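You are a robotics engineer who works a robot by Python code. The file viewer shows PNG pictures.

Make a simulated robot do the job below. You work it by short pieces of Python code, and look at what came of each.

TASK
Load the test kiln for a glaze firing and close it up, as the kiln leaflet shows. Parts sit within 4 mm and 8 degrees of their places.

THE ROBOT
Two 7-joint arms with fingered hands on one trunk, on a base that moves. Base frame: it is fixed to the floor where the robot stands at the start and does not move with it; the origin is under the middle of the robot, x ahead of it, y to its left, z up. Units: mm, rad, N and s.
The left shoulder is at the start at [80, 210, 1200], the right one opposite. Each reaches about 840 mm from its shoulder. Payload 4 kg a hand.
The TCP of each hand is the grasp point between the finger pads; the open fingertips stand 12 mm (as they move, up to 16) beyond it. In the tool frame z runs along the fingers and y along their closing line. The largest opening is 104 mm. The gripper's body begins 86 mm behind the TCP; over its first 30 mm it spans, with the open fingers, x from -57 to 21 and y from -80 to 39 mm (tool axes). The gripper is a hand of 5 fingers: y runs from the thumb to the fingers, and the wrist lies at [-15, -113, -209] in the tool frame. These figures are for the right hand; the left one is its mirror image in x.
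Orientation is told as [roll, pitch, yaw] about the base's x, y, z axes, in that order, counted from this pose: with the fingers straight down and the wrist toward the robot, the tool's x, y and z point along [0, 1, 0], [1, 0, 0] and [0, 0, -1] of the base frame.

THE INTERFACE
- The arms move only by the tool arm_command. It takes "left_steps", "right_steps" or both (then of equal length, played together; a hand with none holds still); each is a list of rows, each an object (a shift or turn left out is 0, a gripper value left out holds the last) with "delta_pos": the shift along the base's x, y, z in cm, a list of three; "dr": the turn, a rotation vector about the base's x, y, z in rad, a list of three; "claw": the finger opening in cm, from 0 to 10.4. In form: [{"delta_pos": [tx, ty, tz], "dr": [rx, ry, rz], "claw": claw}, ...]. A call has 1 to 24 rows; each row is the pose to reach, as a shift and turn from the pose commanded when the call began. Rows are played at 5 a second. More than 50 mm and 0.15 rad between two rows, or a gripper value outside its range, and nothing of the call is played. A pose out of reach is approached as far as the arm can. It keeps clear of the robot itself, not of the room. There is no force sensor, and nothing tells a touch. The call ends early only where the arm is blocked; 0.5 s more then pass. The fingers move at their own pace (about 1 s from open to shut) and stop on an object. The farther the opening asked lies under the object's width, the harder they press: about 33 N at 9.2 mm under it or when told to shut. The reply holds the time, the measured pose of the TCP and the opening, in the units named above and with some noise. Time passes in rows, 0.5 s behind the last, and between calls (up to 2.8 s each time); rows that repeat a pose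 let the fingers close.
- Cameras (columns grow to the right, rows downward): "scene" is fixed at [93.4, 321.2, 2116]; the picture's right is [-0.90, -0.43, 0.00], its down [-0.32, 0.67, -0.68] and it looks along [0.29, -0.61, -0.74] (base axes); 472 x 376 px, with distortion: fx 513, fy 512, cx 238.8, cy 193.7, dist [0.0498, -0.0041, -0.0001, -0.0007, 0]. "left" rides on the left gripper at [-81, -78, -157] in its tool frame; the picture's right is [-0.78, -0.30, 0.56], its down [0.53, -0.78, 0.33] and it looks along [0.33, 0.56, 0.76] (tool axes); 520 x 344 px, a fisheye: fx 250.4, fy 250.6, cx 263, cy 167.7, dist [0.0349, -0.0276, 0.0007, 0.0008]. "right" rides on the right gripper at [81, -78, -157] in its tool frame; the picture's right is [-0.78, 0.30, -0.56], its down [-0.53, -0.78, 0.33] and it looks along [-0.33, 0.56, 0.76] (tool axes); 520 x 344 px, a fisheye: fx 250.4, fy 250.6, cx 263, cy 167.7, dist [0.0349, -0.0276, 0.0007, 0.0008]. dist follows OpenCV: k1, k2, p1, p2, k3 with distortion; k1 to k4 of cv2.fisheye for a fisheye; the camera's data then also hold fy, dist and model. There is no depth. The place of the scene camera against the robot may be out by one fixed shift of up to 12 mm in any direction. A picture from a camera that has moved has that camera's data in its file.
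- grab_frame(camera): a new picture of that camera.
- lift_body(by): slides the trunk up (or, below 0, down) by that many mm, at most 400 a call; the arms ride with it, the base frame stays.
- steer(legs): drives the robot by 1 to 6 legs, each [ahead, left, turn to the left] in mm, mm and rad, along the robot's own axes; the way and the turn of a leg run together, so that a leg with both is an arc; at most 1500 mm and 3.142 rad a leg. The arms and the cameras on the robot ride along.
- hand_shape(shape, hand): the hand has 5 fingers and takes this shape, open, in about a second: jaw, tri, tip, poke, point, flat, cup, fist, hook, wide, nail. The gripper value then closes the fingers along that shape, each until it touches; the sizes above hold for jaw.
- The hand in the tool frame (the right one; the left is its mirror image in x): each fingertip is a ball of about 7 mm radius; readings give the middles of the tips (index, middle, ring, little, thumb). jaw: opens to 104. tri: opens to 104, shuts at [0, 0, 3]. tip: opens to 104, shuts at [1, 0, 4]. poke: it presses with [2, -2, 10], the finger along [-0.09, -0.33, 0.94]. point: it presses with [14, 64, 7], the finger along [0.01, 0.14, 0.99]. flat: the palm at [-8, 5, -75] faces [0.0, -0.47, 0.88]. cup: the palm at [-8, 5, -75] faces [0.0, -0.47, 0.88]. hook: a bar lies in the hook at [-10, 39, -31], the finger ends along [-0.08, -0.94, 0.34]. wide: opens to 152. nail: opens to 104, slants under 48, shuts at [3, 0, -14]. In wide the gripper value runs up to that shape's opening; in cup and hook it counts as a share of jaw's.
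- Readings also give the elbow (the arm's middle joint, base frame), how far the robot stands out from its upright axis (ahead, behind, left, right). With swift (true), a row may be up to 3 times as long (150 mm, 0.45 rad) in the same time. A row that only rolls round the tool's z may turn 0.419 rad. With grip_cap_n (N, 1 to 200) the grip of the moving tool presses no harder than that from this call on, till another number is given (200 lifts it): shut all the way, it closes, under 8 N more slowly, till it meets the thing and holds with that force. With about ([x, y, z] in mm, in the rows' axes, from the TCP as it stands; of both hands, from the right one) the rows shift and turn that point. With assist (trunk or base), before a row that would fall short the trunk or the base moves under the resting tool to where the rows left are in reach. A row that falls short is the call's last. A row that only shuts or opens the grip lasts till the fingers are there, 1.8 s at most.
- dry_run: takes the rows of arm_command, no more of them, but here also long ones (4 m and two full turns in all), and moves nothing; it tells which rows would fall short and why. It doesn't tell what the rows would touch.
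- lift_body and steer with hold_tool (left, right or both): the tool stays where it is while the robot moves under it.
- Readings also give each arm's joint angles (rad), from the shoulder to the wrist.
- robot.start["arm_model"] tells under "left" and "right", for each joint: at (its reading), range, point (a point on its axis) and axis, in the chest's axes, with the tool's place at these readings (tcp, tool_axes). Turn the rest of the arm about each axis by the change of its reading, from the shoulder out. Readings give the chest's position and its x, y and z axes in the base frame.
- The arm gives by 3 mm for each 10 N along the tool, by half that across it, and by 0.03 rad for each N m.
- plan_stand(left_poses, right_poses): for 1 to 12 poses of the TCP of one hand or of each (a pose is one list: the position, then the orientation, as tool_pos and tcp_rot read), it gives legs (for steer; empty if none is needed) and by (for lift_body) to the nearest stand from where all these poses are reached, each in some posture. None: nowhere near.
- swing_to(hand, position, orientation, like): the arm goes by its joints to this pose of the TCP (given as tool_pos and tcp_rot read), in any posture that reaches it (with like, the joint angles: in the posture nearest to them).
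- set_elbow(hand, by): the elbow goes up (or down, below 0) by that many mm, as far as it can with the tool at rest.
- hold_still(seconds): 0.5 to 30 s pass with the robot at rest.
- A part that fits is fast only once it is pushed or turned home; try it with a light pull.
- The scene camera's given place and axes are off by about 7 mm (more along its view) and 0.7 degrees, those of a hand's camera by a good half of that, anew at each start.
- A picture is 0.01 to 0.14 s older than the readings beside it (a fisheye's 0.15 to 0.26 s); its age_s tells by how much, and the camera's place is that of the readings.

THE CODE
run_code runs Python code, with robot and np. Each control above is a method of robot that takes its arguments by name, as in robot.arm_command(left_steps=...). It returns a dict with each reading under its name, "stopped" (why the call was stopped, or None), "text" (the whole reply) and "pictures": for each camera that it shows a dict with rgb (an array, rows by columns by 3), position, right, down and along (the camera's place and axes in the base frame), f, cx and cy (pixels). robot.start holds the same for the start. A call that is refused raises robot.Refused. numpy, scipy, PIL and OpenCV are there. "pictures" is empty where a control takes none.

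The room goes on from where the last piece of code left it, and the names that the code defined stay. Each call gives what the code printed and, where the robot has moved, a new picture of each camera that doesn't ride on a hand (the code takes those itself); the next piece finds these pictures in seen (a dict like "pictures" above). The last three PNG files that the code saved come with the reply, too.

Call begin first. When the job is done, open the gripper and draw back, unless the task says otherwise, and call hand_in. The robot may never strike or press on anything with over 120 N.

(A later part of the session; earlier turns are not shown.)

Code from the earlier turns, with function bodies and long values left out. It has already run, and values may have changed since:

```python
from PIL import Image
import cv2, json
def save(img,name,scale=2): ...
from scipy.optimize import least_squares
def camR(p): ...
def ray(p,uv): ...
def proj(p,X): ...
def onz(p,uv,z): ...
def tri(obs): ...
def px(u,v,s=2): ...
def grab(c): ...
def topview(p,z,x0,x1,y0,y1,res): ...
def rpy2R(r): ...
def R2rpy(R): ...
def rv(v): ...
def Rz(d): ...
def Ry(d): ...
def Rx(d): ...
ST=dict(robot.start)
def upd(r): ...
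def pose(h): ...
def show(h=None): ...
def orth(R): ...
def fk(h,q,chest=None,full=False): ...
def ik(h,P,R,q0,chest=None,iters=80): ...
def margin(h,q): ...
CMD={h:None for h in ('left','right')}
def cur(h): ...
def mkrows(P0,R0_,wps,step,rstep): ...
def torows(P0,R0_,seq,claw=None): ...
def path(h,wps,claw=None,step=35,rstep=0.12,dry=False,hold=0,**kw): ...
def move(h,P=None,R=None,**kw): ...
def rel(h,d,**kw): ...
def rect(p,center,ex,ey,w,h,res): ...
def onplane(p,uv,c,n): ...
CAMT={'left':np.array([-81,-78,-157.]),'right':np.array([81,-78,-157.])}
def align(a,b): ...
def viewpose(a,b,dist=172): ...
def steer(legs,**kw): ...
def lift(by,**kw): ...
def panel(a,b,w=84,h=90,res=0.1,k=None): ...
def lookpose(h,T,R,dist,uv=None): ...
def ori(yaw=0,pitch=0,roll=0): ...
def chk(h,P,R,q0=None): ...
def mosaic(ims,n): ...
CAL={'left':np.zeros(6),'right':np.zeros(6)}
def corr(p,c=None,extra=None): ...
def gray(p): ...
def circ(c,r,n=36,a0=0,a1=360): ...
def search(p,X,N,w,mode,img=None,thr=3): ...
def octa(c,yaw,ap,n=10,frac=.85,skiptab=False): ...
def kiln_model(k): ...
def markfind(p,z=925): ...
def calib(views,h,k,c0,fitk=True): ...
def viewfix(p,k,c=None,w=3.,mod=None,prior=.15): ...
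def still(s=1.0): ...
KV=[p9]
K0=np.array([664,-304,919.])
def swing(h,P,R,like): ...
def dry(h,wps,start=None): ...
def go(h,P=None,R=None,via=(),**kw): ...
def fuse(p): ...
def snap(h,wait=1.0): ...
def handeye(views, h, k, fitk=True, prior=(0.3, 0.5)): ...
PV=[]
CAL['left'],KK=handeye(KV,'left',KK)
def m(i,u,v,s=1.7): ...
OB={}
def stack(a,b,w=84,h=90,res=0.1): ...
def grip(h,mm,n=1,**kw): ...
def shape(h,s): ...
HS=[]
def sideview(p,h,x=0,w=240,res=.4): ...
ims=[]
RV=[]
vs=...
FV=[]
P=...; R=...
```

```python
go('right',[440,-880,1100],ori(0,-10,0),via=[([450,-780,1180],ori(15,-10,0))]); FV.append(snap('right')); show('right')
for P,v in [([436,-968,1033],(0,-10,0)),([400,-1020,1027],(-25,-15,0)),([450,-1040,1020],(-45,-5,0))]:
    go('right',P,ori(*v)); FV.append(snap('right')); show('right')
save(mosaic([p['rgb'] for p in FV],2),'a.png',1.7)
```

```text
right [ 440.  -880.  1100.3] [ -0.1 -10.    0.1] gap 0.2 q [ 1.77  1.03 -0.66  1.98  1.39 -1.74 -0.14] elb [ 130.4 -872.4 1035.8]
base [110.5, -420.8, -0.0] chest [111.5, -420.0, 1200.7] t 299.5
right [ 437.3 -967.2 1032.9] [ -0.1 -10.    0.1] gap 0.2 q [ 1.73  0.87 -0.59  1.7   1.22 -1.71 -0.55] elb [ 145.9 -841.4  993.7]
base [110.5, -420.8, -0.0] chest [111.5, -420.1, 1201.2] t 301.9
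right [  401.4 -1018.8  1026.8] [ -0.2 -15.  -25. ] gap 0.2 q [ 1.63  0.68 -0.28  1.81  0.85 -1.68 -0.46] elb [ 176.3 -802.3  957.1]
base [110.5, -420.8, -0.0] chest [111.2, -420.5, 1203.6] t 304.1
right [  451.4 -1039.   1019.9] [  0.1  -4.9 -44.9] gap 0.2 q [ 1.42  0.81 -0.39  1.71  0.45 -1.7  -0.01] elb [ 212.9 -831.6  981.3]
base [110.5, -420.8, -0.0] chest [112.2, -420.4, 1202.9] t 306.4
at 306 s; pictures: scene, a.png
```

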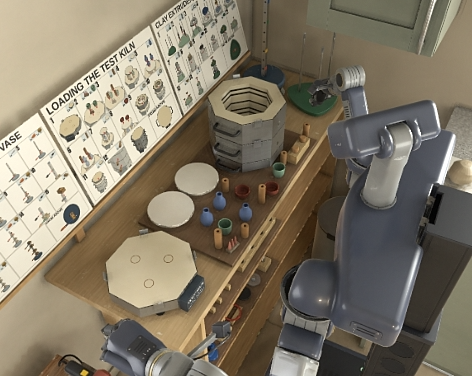

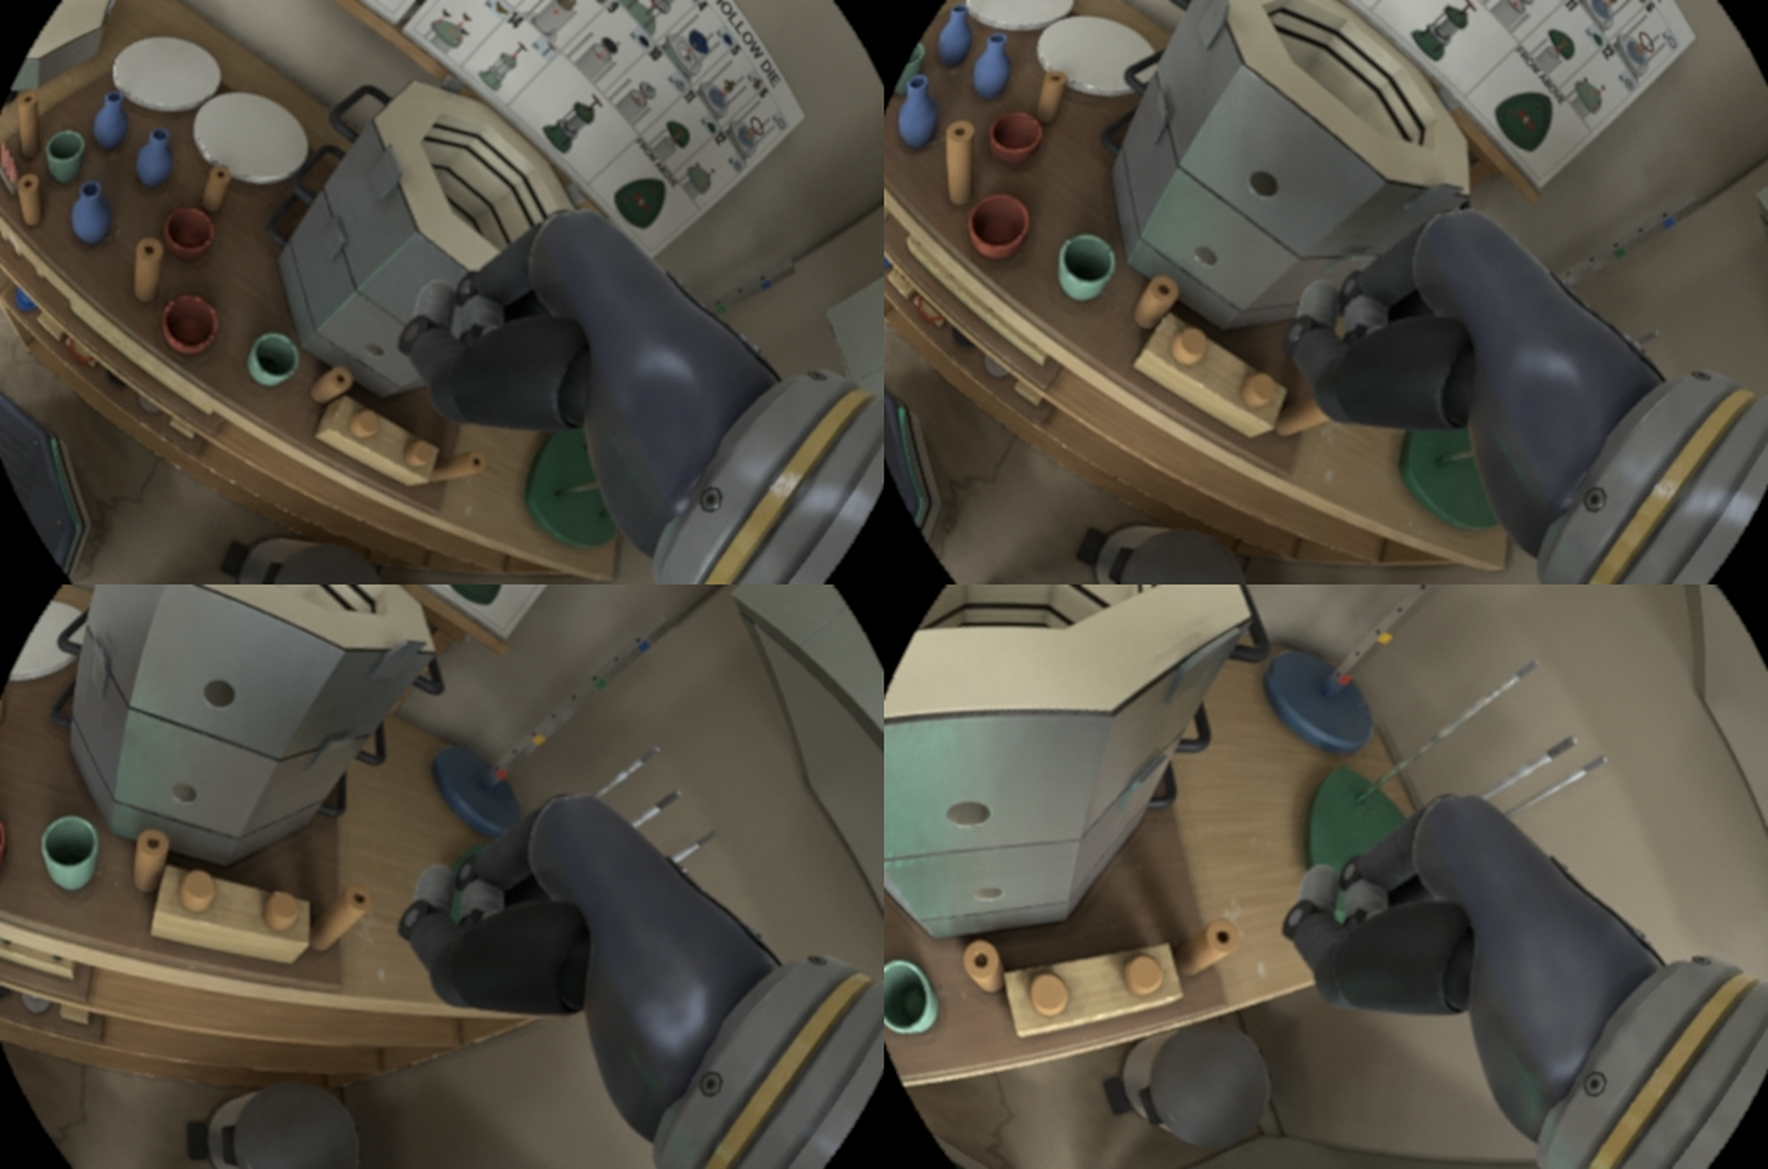

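```python
go('right',[420,-860,1130],ori(0,-10,0),via=[([410,-1000,1090],ori(-25,-10,0))])
def mm(L,i,u,v,s=1.7):
    tw,th=520*s,344*s
    return (corr(L[i]),px(u%tw,v%th,s))
dat={'postF':[mm(FV,0,477,463),mm(FV,2,359,899),mm(FV,3,1222,937),m(6,719,616)],
'plug1':[mm(FV,0,365,421),mm(FV,1,1190,342),mm(FV,2,198,884),mm(FV,3,1049,994),m(6,733,703)],
'plug2':[mm(FV,0,423,452),mm(FV,1,1262,387),mm(FV,2,284,906),mm(FV,3,1144,973),m(6,733,660)],
'postE':[mm(FV,0,340,377),mm(FV,1,1163,288),mm(FV,2,153,843),mm(FV,3,982,959),m(6,702,738)],
'cup2':[mm(FV,0,274,355),mm(FV,1,1087,259),mm(FV,2,70,843),m(6,710,802)],
'peepU':[mm(FV,1,1264,184),mm(FV,2,219,693),mm(FV,3,968,814),m(6,629,629)],
'peepL':[mm(FV,0,375,350),mm(FV,1,1206,256),mm(FV,2,184,793),mm(FV,3,988,893),m(6,665,710)],
'rod1':[mm(FV,2,658,749),mm(FV,3,1535,665)],'rod2':[mm(FV,2,679,794),mm(FV,3,1575,741)],'rod3':[mm(FV,2,713,834),mm(FV,3,1605,761)],
'blk1':[mm(FV,2,164,866),mm(FV,3,1005,972),mm(FV,1,1167,312)],'blk2':[mm(FV,2,308,903),mm(FV,3,1170,945)],'blk3':[mm(FV,2,155,905),mm(FV,3,1016,1020)],
'rc1':[mm(FV,1,1243,119),mm(FV,2,159,592)],'rc2':[mm(FV,1,1381,183),mm(FV,2,345,649),mm(FV,3,1113,712)],
}
for k,o in dat.items():
    X,e=tri(o); OB[k]=X; print(k,X,e)
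def visible(p,X):
    u=proj(p,X); h=p['h']; x=u[0] if h=='left' else 526-u[0]
    return (np.hypot(u[0]-263,u[1]-168)<255) and 8<u[1]<336 and (x>295 or u[1]<110) and 8<u[0]<512
def fitcirc(views,X0,r0,mode,w=2.,fixr=False,fixz=False,n=24,thr=3,arc=None,imgf=None):
    x=np.r_[X0,r0]; vs=[p for p in views if visible(p,X0)]
    for it in range(3):
        X,N=circ(x[:3],x[3],n); obs=[]
        for p in vs:
            m_,n_,ok=search(p,X,N,w if it==0 else 1.3,mode,thr=thr,img=None if imgf is None else imgf(p))
            if arc:
                d=(x[:3]-p['position']); d[2]=0; d/=np.linalg.norm(d); ok&=(N@d*(1 if arc=='far' else -1))>-.15
            obs.append((m_,n_,ok))
        def g(y):
            X,N=circ(y[:3],y[3],n)
            return np.r_[np.concatenate([((proj(p,X)-m_)*n_).sum(1)[ok] for p,(m_,n_,ok) in zip(vs,obs)]),(y[3]-r0)*(30 if fixr else .01),(y[2]-X0[2])*(30 if fixz else .01)]
        s=least_squares(g,x,loss='soft_l1',f_scale=.3); x=s.x
    return x,round(float(np.sqrt(np.median(s.fun**2))),2),len(vs)
AV=[corr(p) for p in PV+FV+[RV[10],RV[12],RV[16],KV[21],KV[25],KV[29]]]
for k in ['postA','postB','postC','postD','postE','postF']:
    print(k,fitcirc(AV,OB[k],4.2,'up'),fitcirc(AV,OB[k],10.5,'down',arc='far')[0])
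for k in ['cup1','cup2']: print(k,fitcirc(AV,OB[k],18.5,'bridge',thr=1))
for k in ['bowl1','bowl2']: print(k,fitcirc(AV,OB[k],23,'bridge',thr=.5))
for k in ['vase1','vase2','vase3']: print(k,fitcirc(AV,OB[k],8,'bridge',thr=.5))
for k in ['shelf1','shelf2']: print(k,fitcirc(AV,OB[k],71,'down',arc='far',w=3,n=48))
```

```text
postF [  483.28 -1040.42   932.37] [1.0, 0.2, 1.3, 0.3]
plug1 [ 481.26 -929.11  914.2 ] [0.8, 0.7, 1.6, 0.9, 0.2]
plug2 [ 477.82 -990.14  914.15] [0.9, 0.3, 0.6, 0.9, 0.5]
postE [ 509.9  -894.76  909.2 ] [0.5, 0.6, 0.5, 0.6, 0.3]
cup2 [ 501.31 -835.42  900.44] [1.0, 0.4, 0.9, 0.8]
peepU [ 538.8  -907.99 1016.5 ] [0.5, 0.6, 0.7, 0.4]
peepL [ 537.96 -908.14  932.93] [0.3, 0.3, 0.2, 0.8, 0.6]
rod1 [  600.53 -1289.77  1121.57] [1.2, 1.4]
rod2 [  513.78 -1236.01  1121.64] [0.2, 0.3]
rod3 [  504.26 -1333.57  1121.23] [0.4, 0.5]
blk1 [ 502.75 -906.42  895.46] [0.3, 0.5, 0.3]
blk2 [  493.03 -1015.85   899.78] [0.4, 0.4]
blk3 [ 474.12 -904.95  892.15] [0.5, 0.5]
rc1 [ 427.38 -880.95 1115.9 ] [2.4, 2.8]
rc2 [ 538.51 -957.6  1068.15] [2.2, 2.0, 0.7]
postA (array([ 548.64, -484.52,  932.59,    3.77]), 0.33, 8) [ 548.09 -484.28  933.9    10.88]
postB (array([ 494.36, -553.16,  909.01,    3.71]), 0.18, 7) [ 494.5  -553.27  909.78   10.66]
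postC (array([ 630.83, -695.72,  909.7 ,    3.59]), 0.3, 11) [ 630.88 -695.95  910.33   10.7 ]
postD (array([ 503.67, -700.7 ,  933.31,    3.6 ]), 0.19, 7) [ 503.98 -700.75  933.68   10.95]
postE (array([ 508.89, -894.67,  909.78,    3.7 ]), 0.2, 8) [ 508.91 -894.77  910.     11.03]
postF (array([  483.38, -1039.06,   933.47,     3.57]), 0.19, 3) [  482.83 -1039.64   933.86    10.29]
cup1 (array([ 555.4 , -542.55,  899.61,   19.4 ]), 0.21, 11)
cup2 (array([ 501.22, -835.32,  899.84,   19.44]), 0.19, 8)
bowl1 (array([ 573.06, -702.66,  884.12,   23.36]), 0.2, 10)
bowl2 (array([ 493.33, -755.48,  884.02,   23.33]), 0.2, 7)
vase1 (array([ 621.53, -548.28,  923.82,    8.31]), 0.29, 12)
vase2 (array([ 615.48, -623.06,  923.83,    8.3 ]), 0.2, 11)
vase3 (array([ 521.22, -616.68,  924.02,    8.33]), 0.22, 9)
shelf1 (array([ 738.73, -531.76,  892.78,   71.58]), 0.23, 11)
shelf2 (array([ 728.6 , -681.06,  893.2 ,   71.47]), 0.18, 11)
at 308 s; pictures: scene
```

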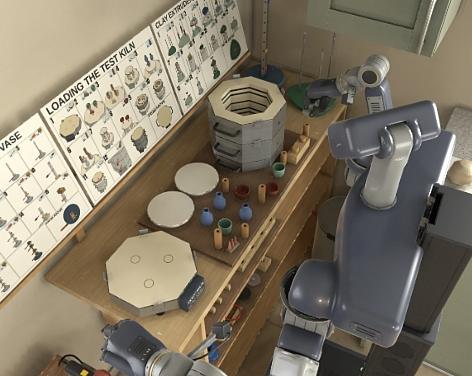

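```python
POS={'postA':[548.4,-484.4,934],'postB':[494.4,-553.2,910],'postC':[630.9,-695.8,910],'postD':[503.8,-700.7,934],'postE':[508.9,-894.7,910],'postF':[483.1,-1039.4,934],
'cup1':[555.4,-542.6,900],'cup2':[501.2,-835.3,900],'bowl1':[573.1,-702.7,884],'bowl2':[493.3,-755.5,884],'vase1':[621.5,-548.3,924],'vase2':[615.5,-623.1,924],'vase3':[521.2,-616.7,924],'shelf1':[738.7,-531.8,893],'shelf2':[728.6,-681.1,893]}
POS={k:np.array(v,float) for k,v in POS.items()}
def crop(p,X,half=40,size=440,curves=(),gain=1.0):
    """virtual pinhole view toward X, half width in mm, up = base z"""
    X=np.array(X,float); d=X-p['position']; D=np.linalg.norm(d); d/=D
    ex=np.cross(d,[0,0,1.]); 
    if np.linalg.norm(ex)<.15: ex=np.cross(d,[-1.,0,0])*-1
    ex/=np.linalg.norm(ex); ey=np.cross(d,ex); res=2*half/size
    im=rect(p,X,ex,ey,2*half,2*half,res)[:size,:size]
    im=np.clip(im.astype(float)*gain,0,255).astype(np.uint8).copy()
    for i,C in enumerate(curves):
        col=[(255,255,0),(0,255,255),(255,0,255)][i%3]
        if isinstance(C,tuple): C,col=C
        C=np.array(C,float).reshape(-1,3)-p['position']; C=C*(D/(C@d))[:,None]
        uv=np.c_[C@ex,C@ey]/res+size/2
        for a in uv: cv2.circle(im,(int(round(a[0]*4)),int(round(a[1]*4))),4,col,-1,cv2.LINE_AA,2)
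    return im
def cyl(X,prof,n=28): return np.vstack([circ(np.array(X)+[0,0,dz],r,n)[0] for dz,r in prof])
def seg(a,b,n=12): return np.linspace(np.array(a,float),np.array(b,float),n)
def box(c,yaw,lx,ly,z0,z1):
    Rm=Rz(yaw); cs=[np.r_[c[:2],0]+Rm@np.array([a*lx/2,b*ly/2,0]) for a,b in((1,1),(1,-1),(-1,-1),(-1,1))]
    return np.vstack([seg(cs[i]+[0,0,z],cs[(i+1)%4]+[0,0,z],8) for i in range(4) for z in (z0,z1)])
ims=[]
for i in (0,1,2,3): ims.append(crop(AV[i],[497,-496,870],32,curves=[box([496,-496.5],-10,16,44,860,868)],gain=1.3))
for k,prof in [('postD',[(0,11),(-74,11)]),('cup1',[(0,21),(-20,20),(-40,13)]),('vase3',[(0,10),(-14,9),(-42,20),(-64,12)]),('bowl1',[(0,25),(-24,14)])]:
    ims.append(crop(AV[3],POS[k]-[0,0,-prof[-1][0]/2],45,curves=[cyl(POS[k],prof)],gain=1.3))
for p in (AV[3],AV[5],corr(RV[13]),corr(KV[24])): ims.append(crop(p,POS['shelf1']-[0,0,10],90,curves=[cyl(POS['shelf1'],[(0,72),(-8,72)],60)],gain=1.3))
Image.fromarray(mosaic(ims,4)).save('a.png')
```

```text
at 308 s; pictures: a.png
```

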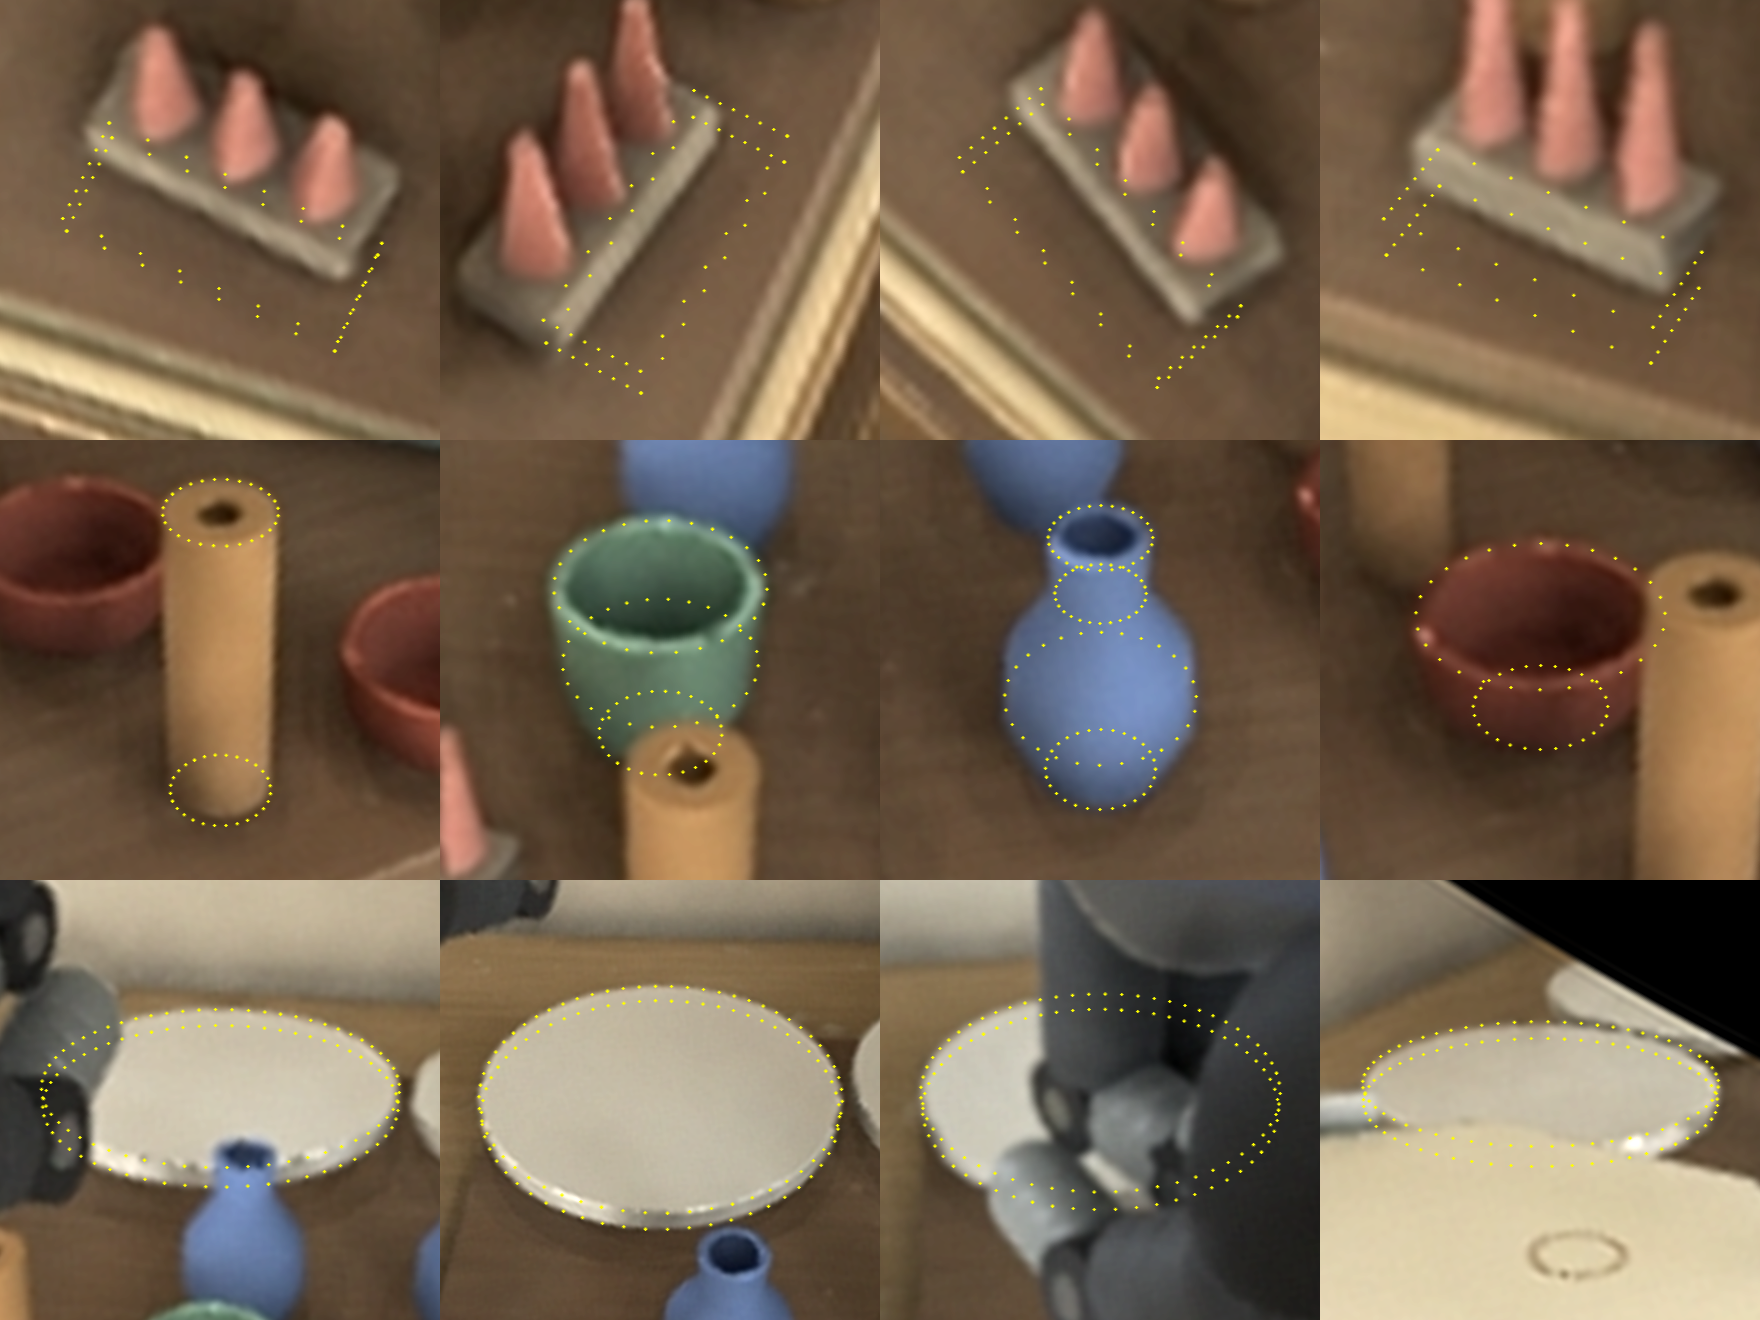

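```python
def uncrop(p,X,half,size,u,v):
    X=np.array(X,float); d=X-p['position']; D=np.linalg.norm(d); d/=D
    ex=np.cross(d,[0,0,1.])
    if np.linalg.norm(ex)<.15: ex=np.cross(d,[-1.,0,0])*-1
    ex/=np.linalg.norm(ex); ey=np.cross(d,ex); res=2*half/size
    return (p,proj(p,X+ex*((u%size)*res-half)+ey*((v%size)*res-half)))
U=lambda i,u,v: uncrop(AV[i],[497,-496,870],32,440,u,v)
tips=[tri([U(0,154,32),U(1,525,137),U(2,1093,14)]),tri([U(0,244,77),U(1,581,67),U(2,1153,92)]),tri([U(0,332,122),U(1,632,3),U(2,1213,164),U(3,1652,28)])]
print(tips)
print(tri([U(0,86,140),U(1,556,348),U(2,1012,112),U(3,1413,163)]),tri([U(0,342,281),U(1,718,135),U(2,1192,323),U(3,1663,291)]),tri([U(0,399,177),U(2,1282,245),U(3,1719,182)]))
ims=[]
for i in (0,1,2,3): ims.append(crop(AV[i],[507,-495,870],32,curves=[box([508,-495.5],-12,16,44,860,868)],gain=1.3))
Image.fromarray(mosaic(ims,4)).save('a.png')
```

```text
[(array([ 510.95, -483.6 ,  906.57]), [0.2, 0.0, 0.1]), (array([ 507.97, -496.3 ,  905.81]), [0.1, 0.1, 0.2]), (array([ 505.43, -508.76,  904.36]), [0.1, 0.1, 0.6, 0.4])]
(array([ 504.04, -473.76,  866.81]), [0.5, 0.7, 1.6, 0.5]) (array([ 494.31, -515.44,  864.16]), [0.3, 0.3, 0.1, 0.1]) (array([ 509.28, -519.45,  873.38]), [0.4, 0.4, 0.0])
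at 308 s; pictures: a.png
```

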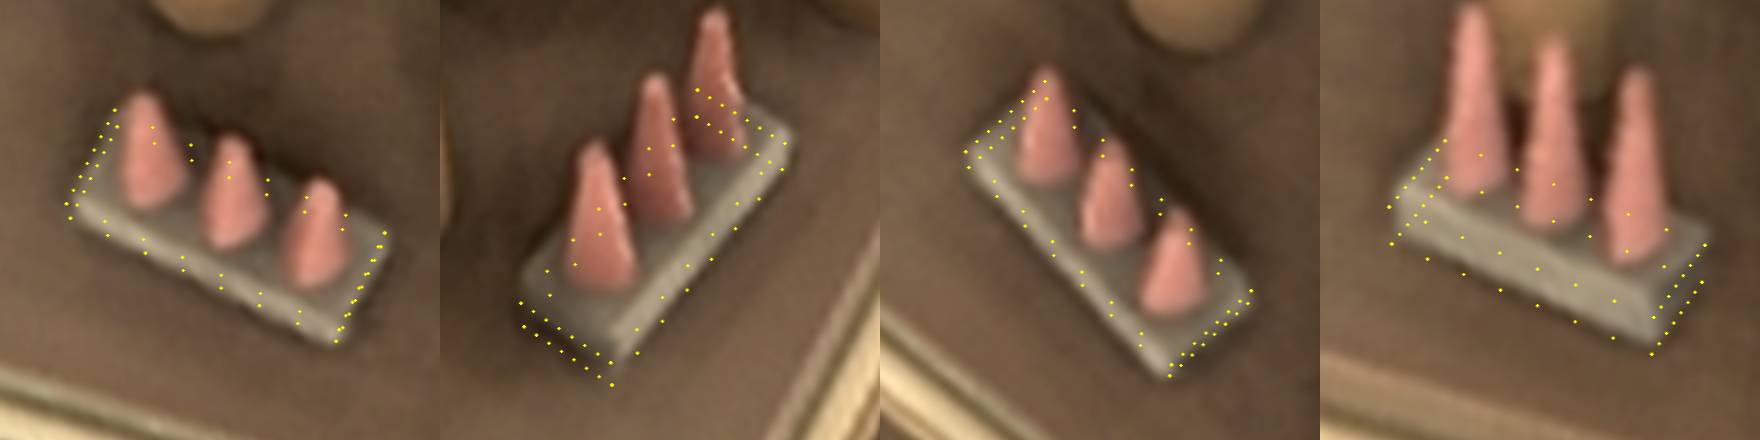

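```python
ZB=862.
PROF={'postS':[(0,11),(48,11)],'postT':[(0,11),(72,11)],'cup':[(0,14),(14,20),(38,21)],'bowl':[(0,15),(10,23),(22,25)],'vase':[(0,12),(10,18),(22,20.5),(32,18),(46,9.5),(62,10)],'cone':[(0,9),(10,9),(10.1,5.5),(44,2)],'plug':[(0,11),(52,11)],'shelf':[(0,72),(8,72)]}
W={}
for k,v in POS.items():
    t={'postA':'postT','postD':'postT','postF':'postT','postB':'postS','postC':'postS','postE':'postS'}.get(k,k[:-1])
    W[k]=[np.array([v[0],v[1],ZB if t!='shelf' else 885.]),t]
def setpack(c,yaw):
    for i in (-1,0,1): W['cone%d'%(i+1)]=[np.array(c,float)+Rz(yaw)@np.array([0,14.*i,0]),'cone']
setpack([507.8,-496.3,ZB],-12.5)
W['plug1']=[np.array([481.3,-929.1,ZB]),'plug']; W['plug2']=[np.array([477.8,-990.1,ZB]),'plug']
def handsph(h,g,sh='tri'):
    S=[]
    def cap(a,ra,b,rb,n=5):
        for s in np.linspace(0,1,n): S.append(np.r_[np.array(a)*(1-s)+np.array(b)*s,ra*(1-s)+rb*s])
    def finger(x,x0,dz=0):
        a=(x,g/2+6.5,3.5+dz); b=(x,g/2+17,-6+dz); c=((x+x0)/2,32+.29*g,-32+dz); d=(x0,27,-80)
        cap(a,7,b,8.5); cap(b,8.5,c,10); cap(c,10,d,11,7)
    def curl(x,dz=0):
        cap((x,-12,-62+dz),7,(x,-5,-46+dz),8); cap((x,-5,-46+dz),8,(x,18,-45+dz),9); cap((x,18,-45+dz),9,(x,18,-80+dz),10)
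    if sh=='tri': finger(-9,-10); finger(9,10); curl(26); curl(41,-8)
    elif sh=='tip': finger(0,-10); curl(9,6); curl(26); curl(41,-8)
    else: finger(-6,-10); finger(11,10); finger(28,28,-3); finger(43,45,-15)
    a=(0,-g/2-6.5,2.7); b=(-1,-g/2-15,-15); c=(-4,-35-g/8,-52); d=(-6,-30,-82)
    cap(a,7,b,8.5); cap(b,8.5,c,11,7); cap(c,12,d,18)
    for x in (-8,15,42): cap((x,25,-85),13,(x*.8,-55,-125),18,8)
    cap((10,-60,-135),32,(15,-113,-209),50)
    S.append(np.r_[CAMT['left']+[0,0,-8],28])
    S=np.array(S)
    if h=='right': S[:,0]*=-1
    return S
def clear(h,P,R,g,ex=(),sh='tri',top=4):
    S=handsph(h,g,sh); C=S[:,:3]@R.T+np.array(P); out=[]
    for k,(b,t) in W.items():
        if k in ex: continue
        pr=np.array(PROF[t],float); zs=np.linspace(0,pr[-1,0],30); rs=np.interp(zs,pr[:,0],pr[:,1])
        rad=np.hypot(*(C[:,:2]-b[:2]).T)
        d=np.hypot(np.maximum(rad[:,None]-rs,0),C[:,2:3]-b[2]-zs).min(1)-S[:,3]
        out.append((round(float(d.min()),1),k))
    return sorted(out)[:top]
for yw in (-35,-45,-50,-60): print(yw,clear('left',[555.4,-542.6,891.5],ori(yw),54,['cup1']))
shape('left','tri'); grip('left',54)
Rg=ori(-48); Pg=np.array([555.4,-542.6,891.5])-Rg@np.array([0,.8,0])
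go('left',Pg+[0,0,150],Rg,via=[([560,-300,1150],ori(-30,-10))]); show('left')
print(dry('left',[(Pg,Rg)]),chk('left',Pg,Rg))
go('left',Pg+[0,0,55]); p=snap('left'); show('left')
save(p['rgb'],'a.png',2.5); print(p['T'][0]-CMD['left'][0])
```

```text
-35 [(1.8, 'vase1'), (7.7, 'cone0'), (15.7, 'cone1'), (17.9, 'postA')]
-45 [(8.3, 'vase1'), (10.0, 'cone0'), (13.8, 'cone1'), (17.9, 'postA')]
-50 [(11.8, 'vase1'), (12.3, 'cone0'), (14.2, 'cone1'), (14.3, 'postA')]
-60 [(7.3, 'postA'), (15.9, 'vase1'), (17.2, 'cone1'), (18.4, 'cone0')]
left [ 554.3 -543.4 1042.4] [ -0.2  -0.2 -48.1] gap 53.4 q [ 0.12  1.49 -1.32  1.63  1.11 -1.3   0.65] elb [ 486.8 -155.9 1171.6]
base [110.5, -420.8, -0.0] chest [112.6, -421.0, 1204.3] t 315.6
(True, 'every row is in reach') (array([ 0.14,  1.21, -1.58,  1.56,  0.81, -1.03,  0.7 ]), np.float64(0.0), np.float64(0.0), np.float64(0.96), array([ 464., -148., 1097.]), array([ 490., -448., 1101.]))
left [ 552.5 -543.3  945.2] [ -0.2   0.1 -48.1] gap 53.4 q [ 0.15  1.31 -1.5   1.63  0.92 -1.14  0.69] elb [ 474.3 -148.9 1125.7]
base [110.5, -420.8, -0.0] chest [113.6, -421.7, 1203.0] t 317.6
[-2.05 -1.19 -0.92]
at 318 s; pictures: scene, a.png
```

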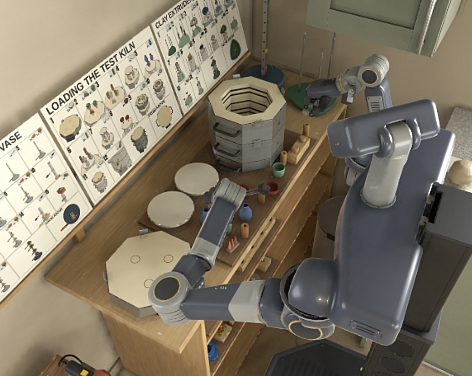

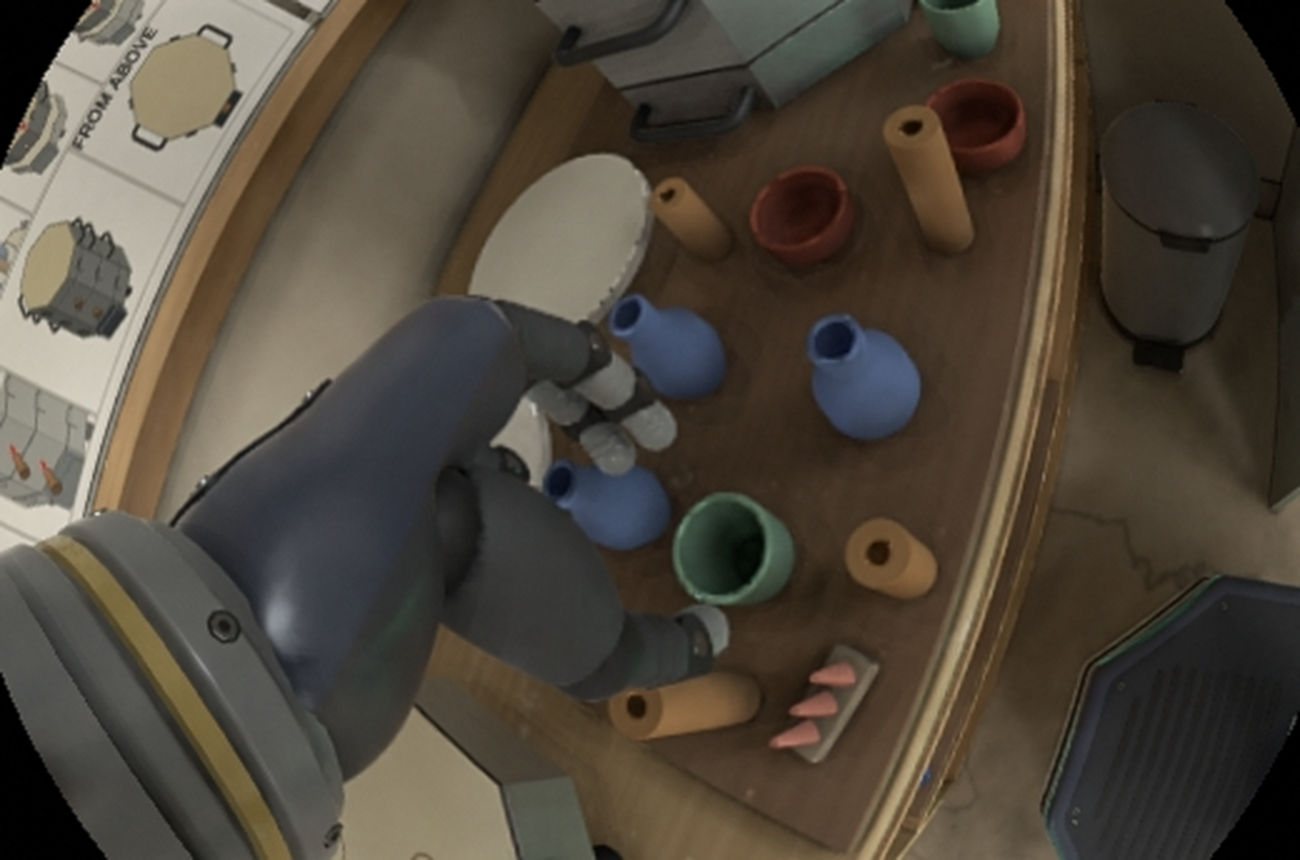

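```python
RIM={'postS':(48,3.65,'up',3),'postT':(72,3.65,'up',3),'cup':(38,19.4,'bridge',1),'bowl':(22,23.35,'bridge',.5),'vase':(62,8.3,'bridge',.5)}
def fit1(p,X0,t,w=3.):
    H,r,md,thr=RIM[t]; q=corr(p); x=np.array(X0,float)
    for it in range(3):
        X,N=circ(x,r,24); m_,n_,ok=search(q,X,N,w if it==0 else 1.3,md,thr=thr)
        s=least_squares(lambda y:((proj(q,circ([y[0],y[1],x[2]],r,24)[0])-m_)*n_).sum(1)[ok],x[:2],loss='soft_l1',f_scale=.3); x[:2]=s.x
    return x,round(float(np.sqrt(np.median(s.fun**2))),2),int(ok.sum())
def topof(k): return W[k][0]+[0,0,RIM[W[k][1]][0]]
for k in ['cup1','postB','vase3','vase2','postD','bowl1']: print(k,fit1(p,topof(k),W[k][1])[0]-topof(k))
X=fit1(p,topof('cup1'),'cup')[0]
want=X+[0,0,-8.5]-Rg@np.array([0,.8,0])
tgt=CMD['left'][0]+want-p['T'][0]; print(tgt)
move('left',tgt+[0,0,20],step=20); move('left',tgt,step=8)
p=snap('left',.5); print(p['T'][0]-want)
grip('left',0,grip_cap_n=6); still(.5); print(ST['left_finger_gap'],ST['left_fingertips'])
p2=snap('left',.5)
Image.fromarray(mosaic([crop(corr(a),topof('cup1'),50,600,[cyl(topof('cup1'),[(0,19.4)])],1.3) for a in (p,p2)],2)).save('a.png')
```

```text
cup1 [ 0.22 -0.41  0.  ]
postB [ 0.23 -0.45  0.  ]
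vase3 [ 0.21 -1.    0.  ]
vase2 [ 0.18 -0.57  0.  ]
postD [ 0.07 -0.13  0.  ]
bowl1 [ 0.47 -0.79  0.  ]
[ 557.13 -541.22  892.42]
[1.09 0.31 0.89]
0.0 [[-9.0, 1.4, 3.5], [8.5, 2.0, 3.2], [25.6, -7.5, -60.2], [36.4, -7.1, -67.1], [0.3, -5.6, 2.3]]
at 324 s; pictures: scene, a.png
```

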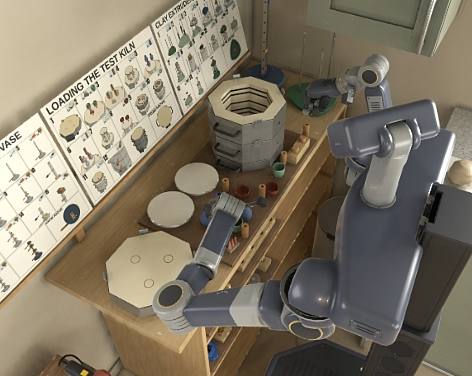

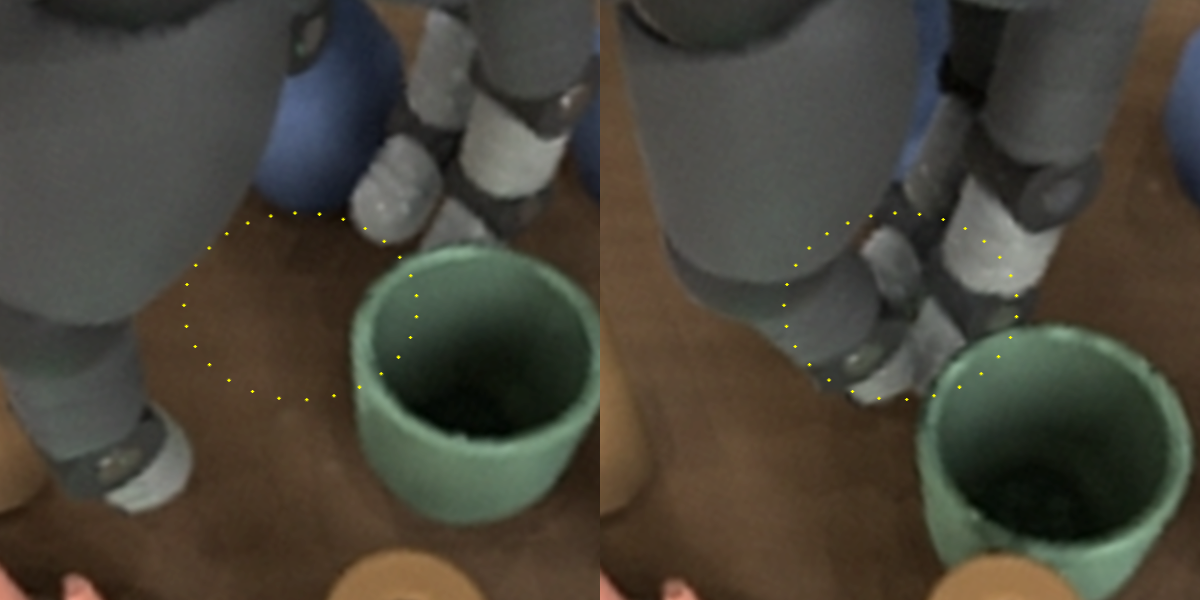

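```python
def overlay(p,curves,s=2.5,gain=1.2):
    im=cv2.resize(np.clip(p['rgb']*gain,0,255).astype(np.uint8),None,fx=s,fy=s,interpolation=cv2.INTER_CUBIC); q=corr(p) if 'h' in p else p
    for i,C in enumerate(curves):
        col=[(255,255,0),(0,255,255),(255,0,255)][i%3]
        for a in proj(q,np.array(C).reshape(-1,3)): cv2.circle(im,(int(((a[0]+.5)*s-.5)*4),int(((a[1]+.5)*s-.5)*4)),4,col,-1,cv2.LINE_AA,2)
    return im
def allrims(): return np.vstack([circ(topof(k),PROF[t][-1][1],20)[0] for k,(b,t) in W.items() if t in RIM])
def tipsw(h,p=None):
    t,R=pose(h) if p is None else p['T']; return np.array(ST[h+'_fingertips'])@R.T+t
Image.fromarray(overlay(p,[allrims()])).save('a.png')
Image.fromarray(overlay(p2,[allrims(),tipsw('left',p2)])).save('b.png')
show('left')
```

```text
left [ 555.7 -542.1  892.7] [ -0.2   0.1 -48.1] gap 0.0 q [ 0.15  1.21 -1.58  1.58  0.82 -1.04  0.7 ] elb [ 465.4 -144.2 1098.8]
base [110.5, -420.8, -0.0] chest [113.6, -421.7, 1203.1] t 323.6
at 324 s; pictures: a.png, b.png
```

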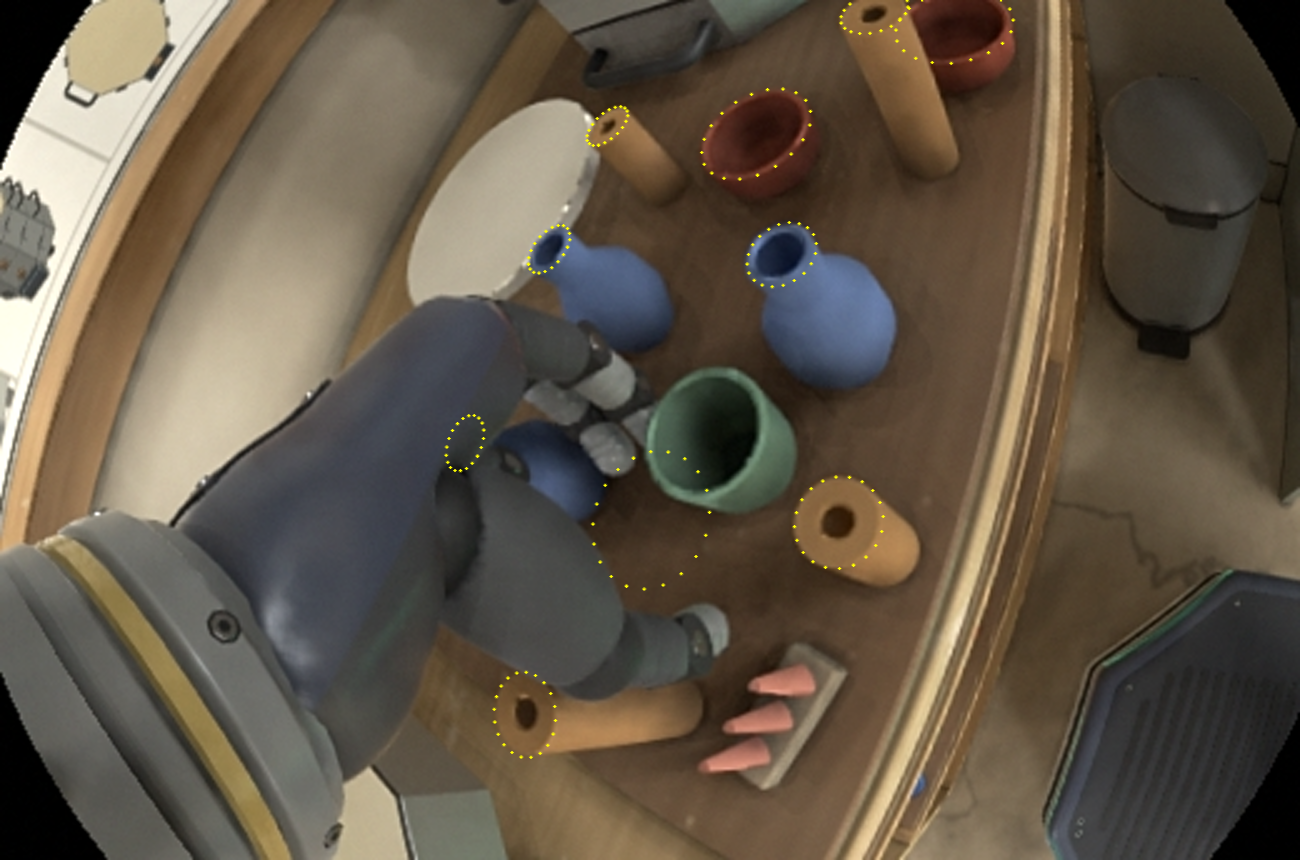

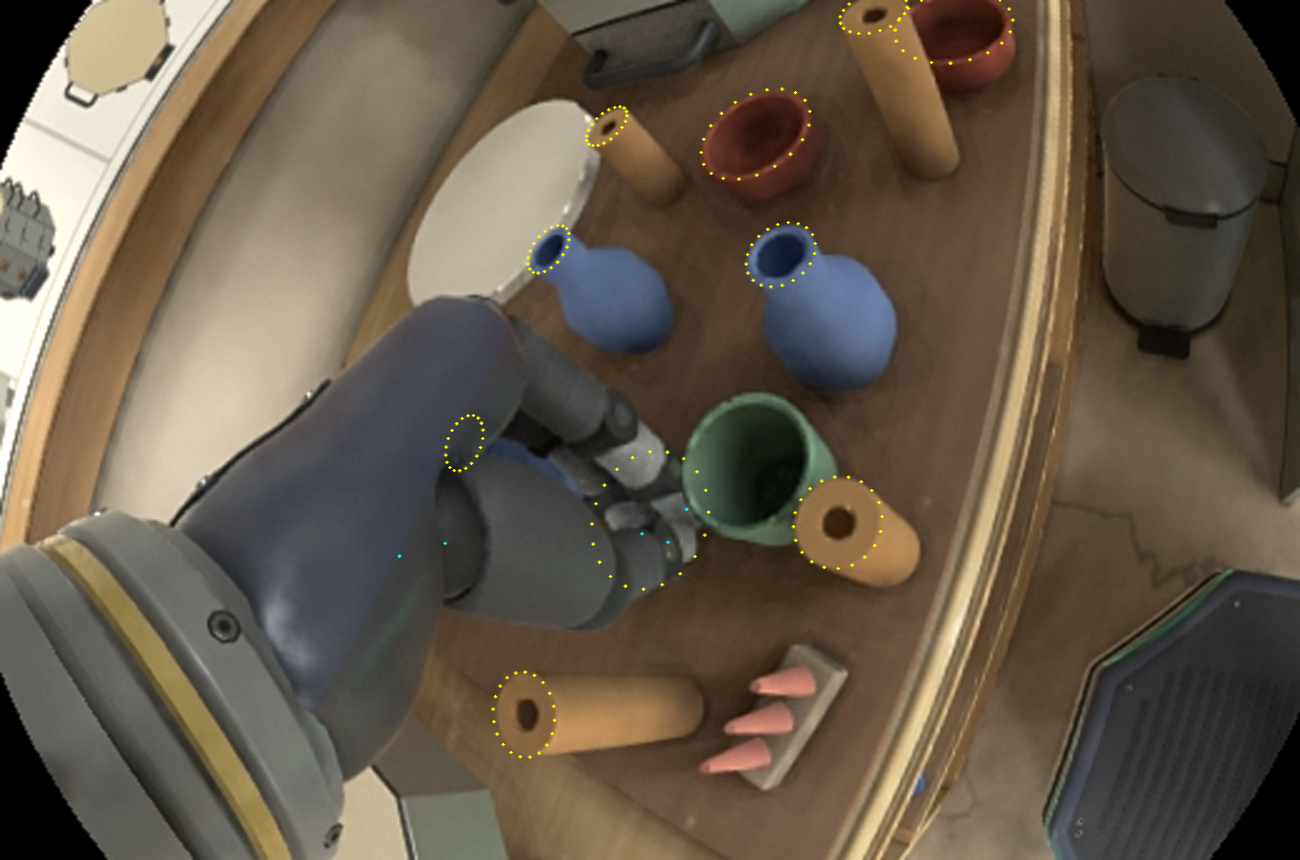

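```python
rel('left',[2,2,0],step=8); rel('left',[0,0,65],step=10); grip('left',54)
p=snap('left')
Image.fromarray(overlay(p,[allrims()])).save('a.png')
```

```text
at 328 s; pictures: scene, a.png
```

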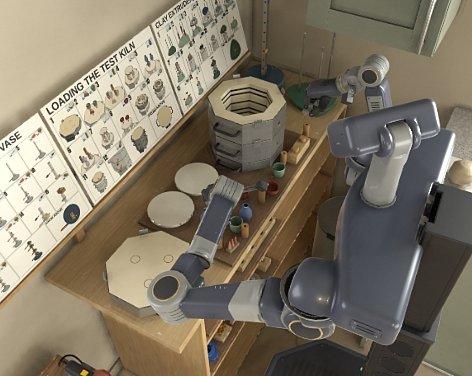

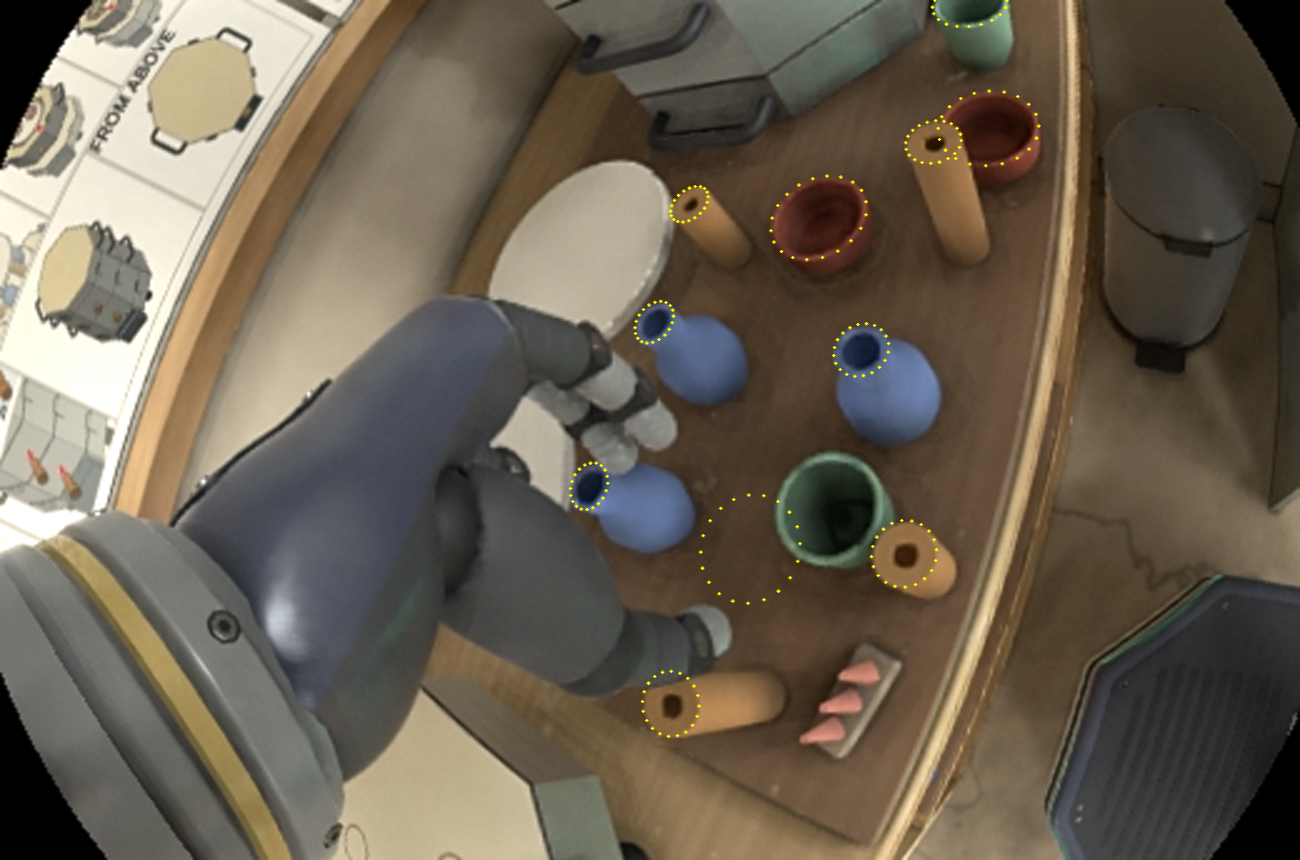

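```python
X=onz(corr(p),px(832,508,2.5),900); X,e,n=fit1(p,X,'cup'); print(X,e,n)
W['cup1'][0]=np.r_[X[:2],ZB]
for yw in range(-70,31,10): print(yw,clear('left',np.r_[X[:2],891.5],ori(yw),54,['cup1']))
```

```text
[ 528.25 -564.08  900.  ] 0.27 24
-70 [(-7.5, 'vase3'), (6.6, 'cone0'), (12.4, 'postB'), (18.5, 'cone1')]
-60 [(-2.6, 'vase3'), (6.9, 'postB'), (7.8, 'cone0'), (21.3, 'cone1')]
-50 [(1.1, 'postB'), (3.5, 'vase3'), (12.4, 'cone0'), (26.3, 'cone1')]
-40 [(-4.9, 'postB'), (9.3, 'vase3'), (18.8, 'cone0'), (28.0, 'postA')]
-30 [(-8.3, 'postB'), (15.3, 'vase3'), (24.9, 'postA'), (25.9, 'cone0')]
-20 [(-8.3, 'postB'), (21.2, 'vase3'), (24.0, 'postA'), (27.0, 'vase1')]
-10 [(-8.3, 'postB'), (23.4, 'postA'), (23.9, 'vase1'), (27.0, 'vase3')]
0 [(-7.0, 'postB'), (20.7, 'postA'), (23.1, 'vase1'), (31.9, 'vase3')]
10 [(-1.3, 'postB'), (19.4, 'postA'), (24.6, 'vase1'), (26.6, 'vase3')]
20 [(4.5, 'postB'), (20.9, 'postA'), (20.9, 'vase3'), (23.1, 'vase1')]
30 [(10.1, 'postB'), (15.2, 'vase3'), (24.0, 'vase1'), (24.9, 'postA')]
at 328 s; pictures: none, as the robot has not moved
```

```python
for yw in (25,30,35,40):
    Pg=np.r_[X[:2],893]
    for h in ('left','right'): print(h,yw,clear(h,Pg,ori(yw),54,['cup1'],top=3))
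print(dry('left',[(Pg+[0,0,100],ori(-48)),(Pg+[0,0,100],ori(30)),(Pg,ori(30))]))
print(dry('left',[(Pg+[0,0,100],ori(-48)),(Pg+[0,0,100],ori(30,-8)),(Pg,ori(30,-8))]))
print(chk('left',Pg,ori(30)))
```

```text
left 25 [(7.3, 'postB'), (18.3, 'vase3'), (23.2, 'postA')]
right 25 [(7.3, 'postB'), (17.1, 'vase3'), (23.6, 'vase1')]
left 30 [(10.1, 'postB'), (15.5, 'vase3'), (24.4, 'vase1')]
right 30 [(10.1, 'postB'), (15.5, 'vase3'), (24.4, 'vase1')]
left 35 [(12.6, 'vase3'), (12.8, 'postB'), (25.6, 'postA')]
right 35 [(12.6, 'vase3'), (12.8, 'postB'), (25.6, 'postA')]
left 40 [(9.8, 'vase3'), (15.4, 'postB'), (22.0, 'postA')]
right 40 [(9.8, 'vase3'), (15.4, 'postB'), (22.0, 'postA')]
(True, 'every row is in reach')
(True, 'every row is in reach')
(array([-0.44,  1.17, -1.37,  1.2 ,  0.55, -1.92,  2.01]), np.float64(0.1), np.float64(0.0), np.float64(0.09), array([ 447., -309., 1084.]), array([ 422., -608., 1102.]))
at 328 s; pictures: scene
```

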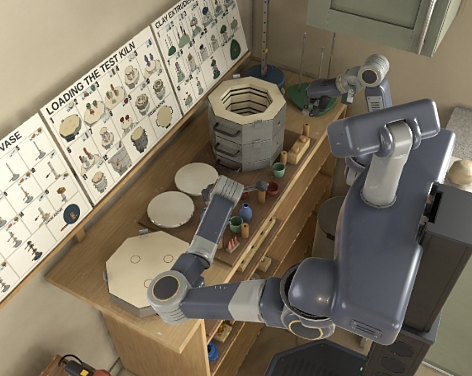

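```python
Rg=ori(32)
go('left',np.r_[X[:2],1000],Rg,via=[(cur('left')[0]+[0,0,35],ori(-48))])
def approach(h,k,R,dz,offy,stages=(45,14),off=(0,0),maxdev=3):
    """bring TCP to top-of-part + dz, checking the part in the picture at each stage"""
    t=W[k][1]; pics=[]
    want=lambda X: X+[0,0,dz]-R@np.array([off[0],offy,0])
    X=topof(k); tgt=want(X)
    for i,s in enumerate(stages+(0,)):
        move(h,tgt+[0,0,s],R,step=25 if i==0 else (10 if s else 5))
        p=snap(h,.7); pics.append(p)
        X2,e,n=fit1(p,X,t); err=want(X2)+[0,0,s]-p['T'][0]
        print(' stage',s,'part',X2-topof(k),e,n,'err',err)
        if np.linalg.norm(X2-topof(k))>maxdev or e>.6 or n<10:
            Image.fromarray(overlay(p,[allrims()])).save('a.png'); raise RuntimeError('part not where expected')
        tgt=tgt+err*(.7 if i==0 else .5)
    return pics
pics=approach('left','cup1',Rg,-8.5,.8)
Image.fromarray(mosaic([crop(corr(a),topof('cup1'),50,500,[cyl(topof('cup1'),[(0,19.4)])],1.3) for a in pics],3)).save('a.png')
```

```text
stage 45 part [ 0.   -0.48  0.  ] 0.29 24 err [ 1.39  0.77 -0.53]
 stage 14 part [ 0.25 -0.74  0.  ] 0.34 21 err [ 0.12 -1.08  0.73]
 stage 0 part [ 0.47 -1.19  0.  ] 0.21 21 err [-0.34  0.39 -0.25]
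at 337 s; pictures: scene, a.png
```

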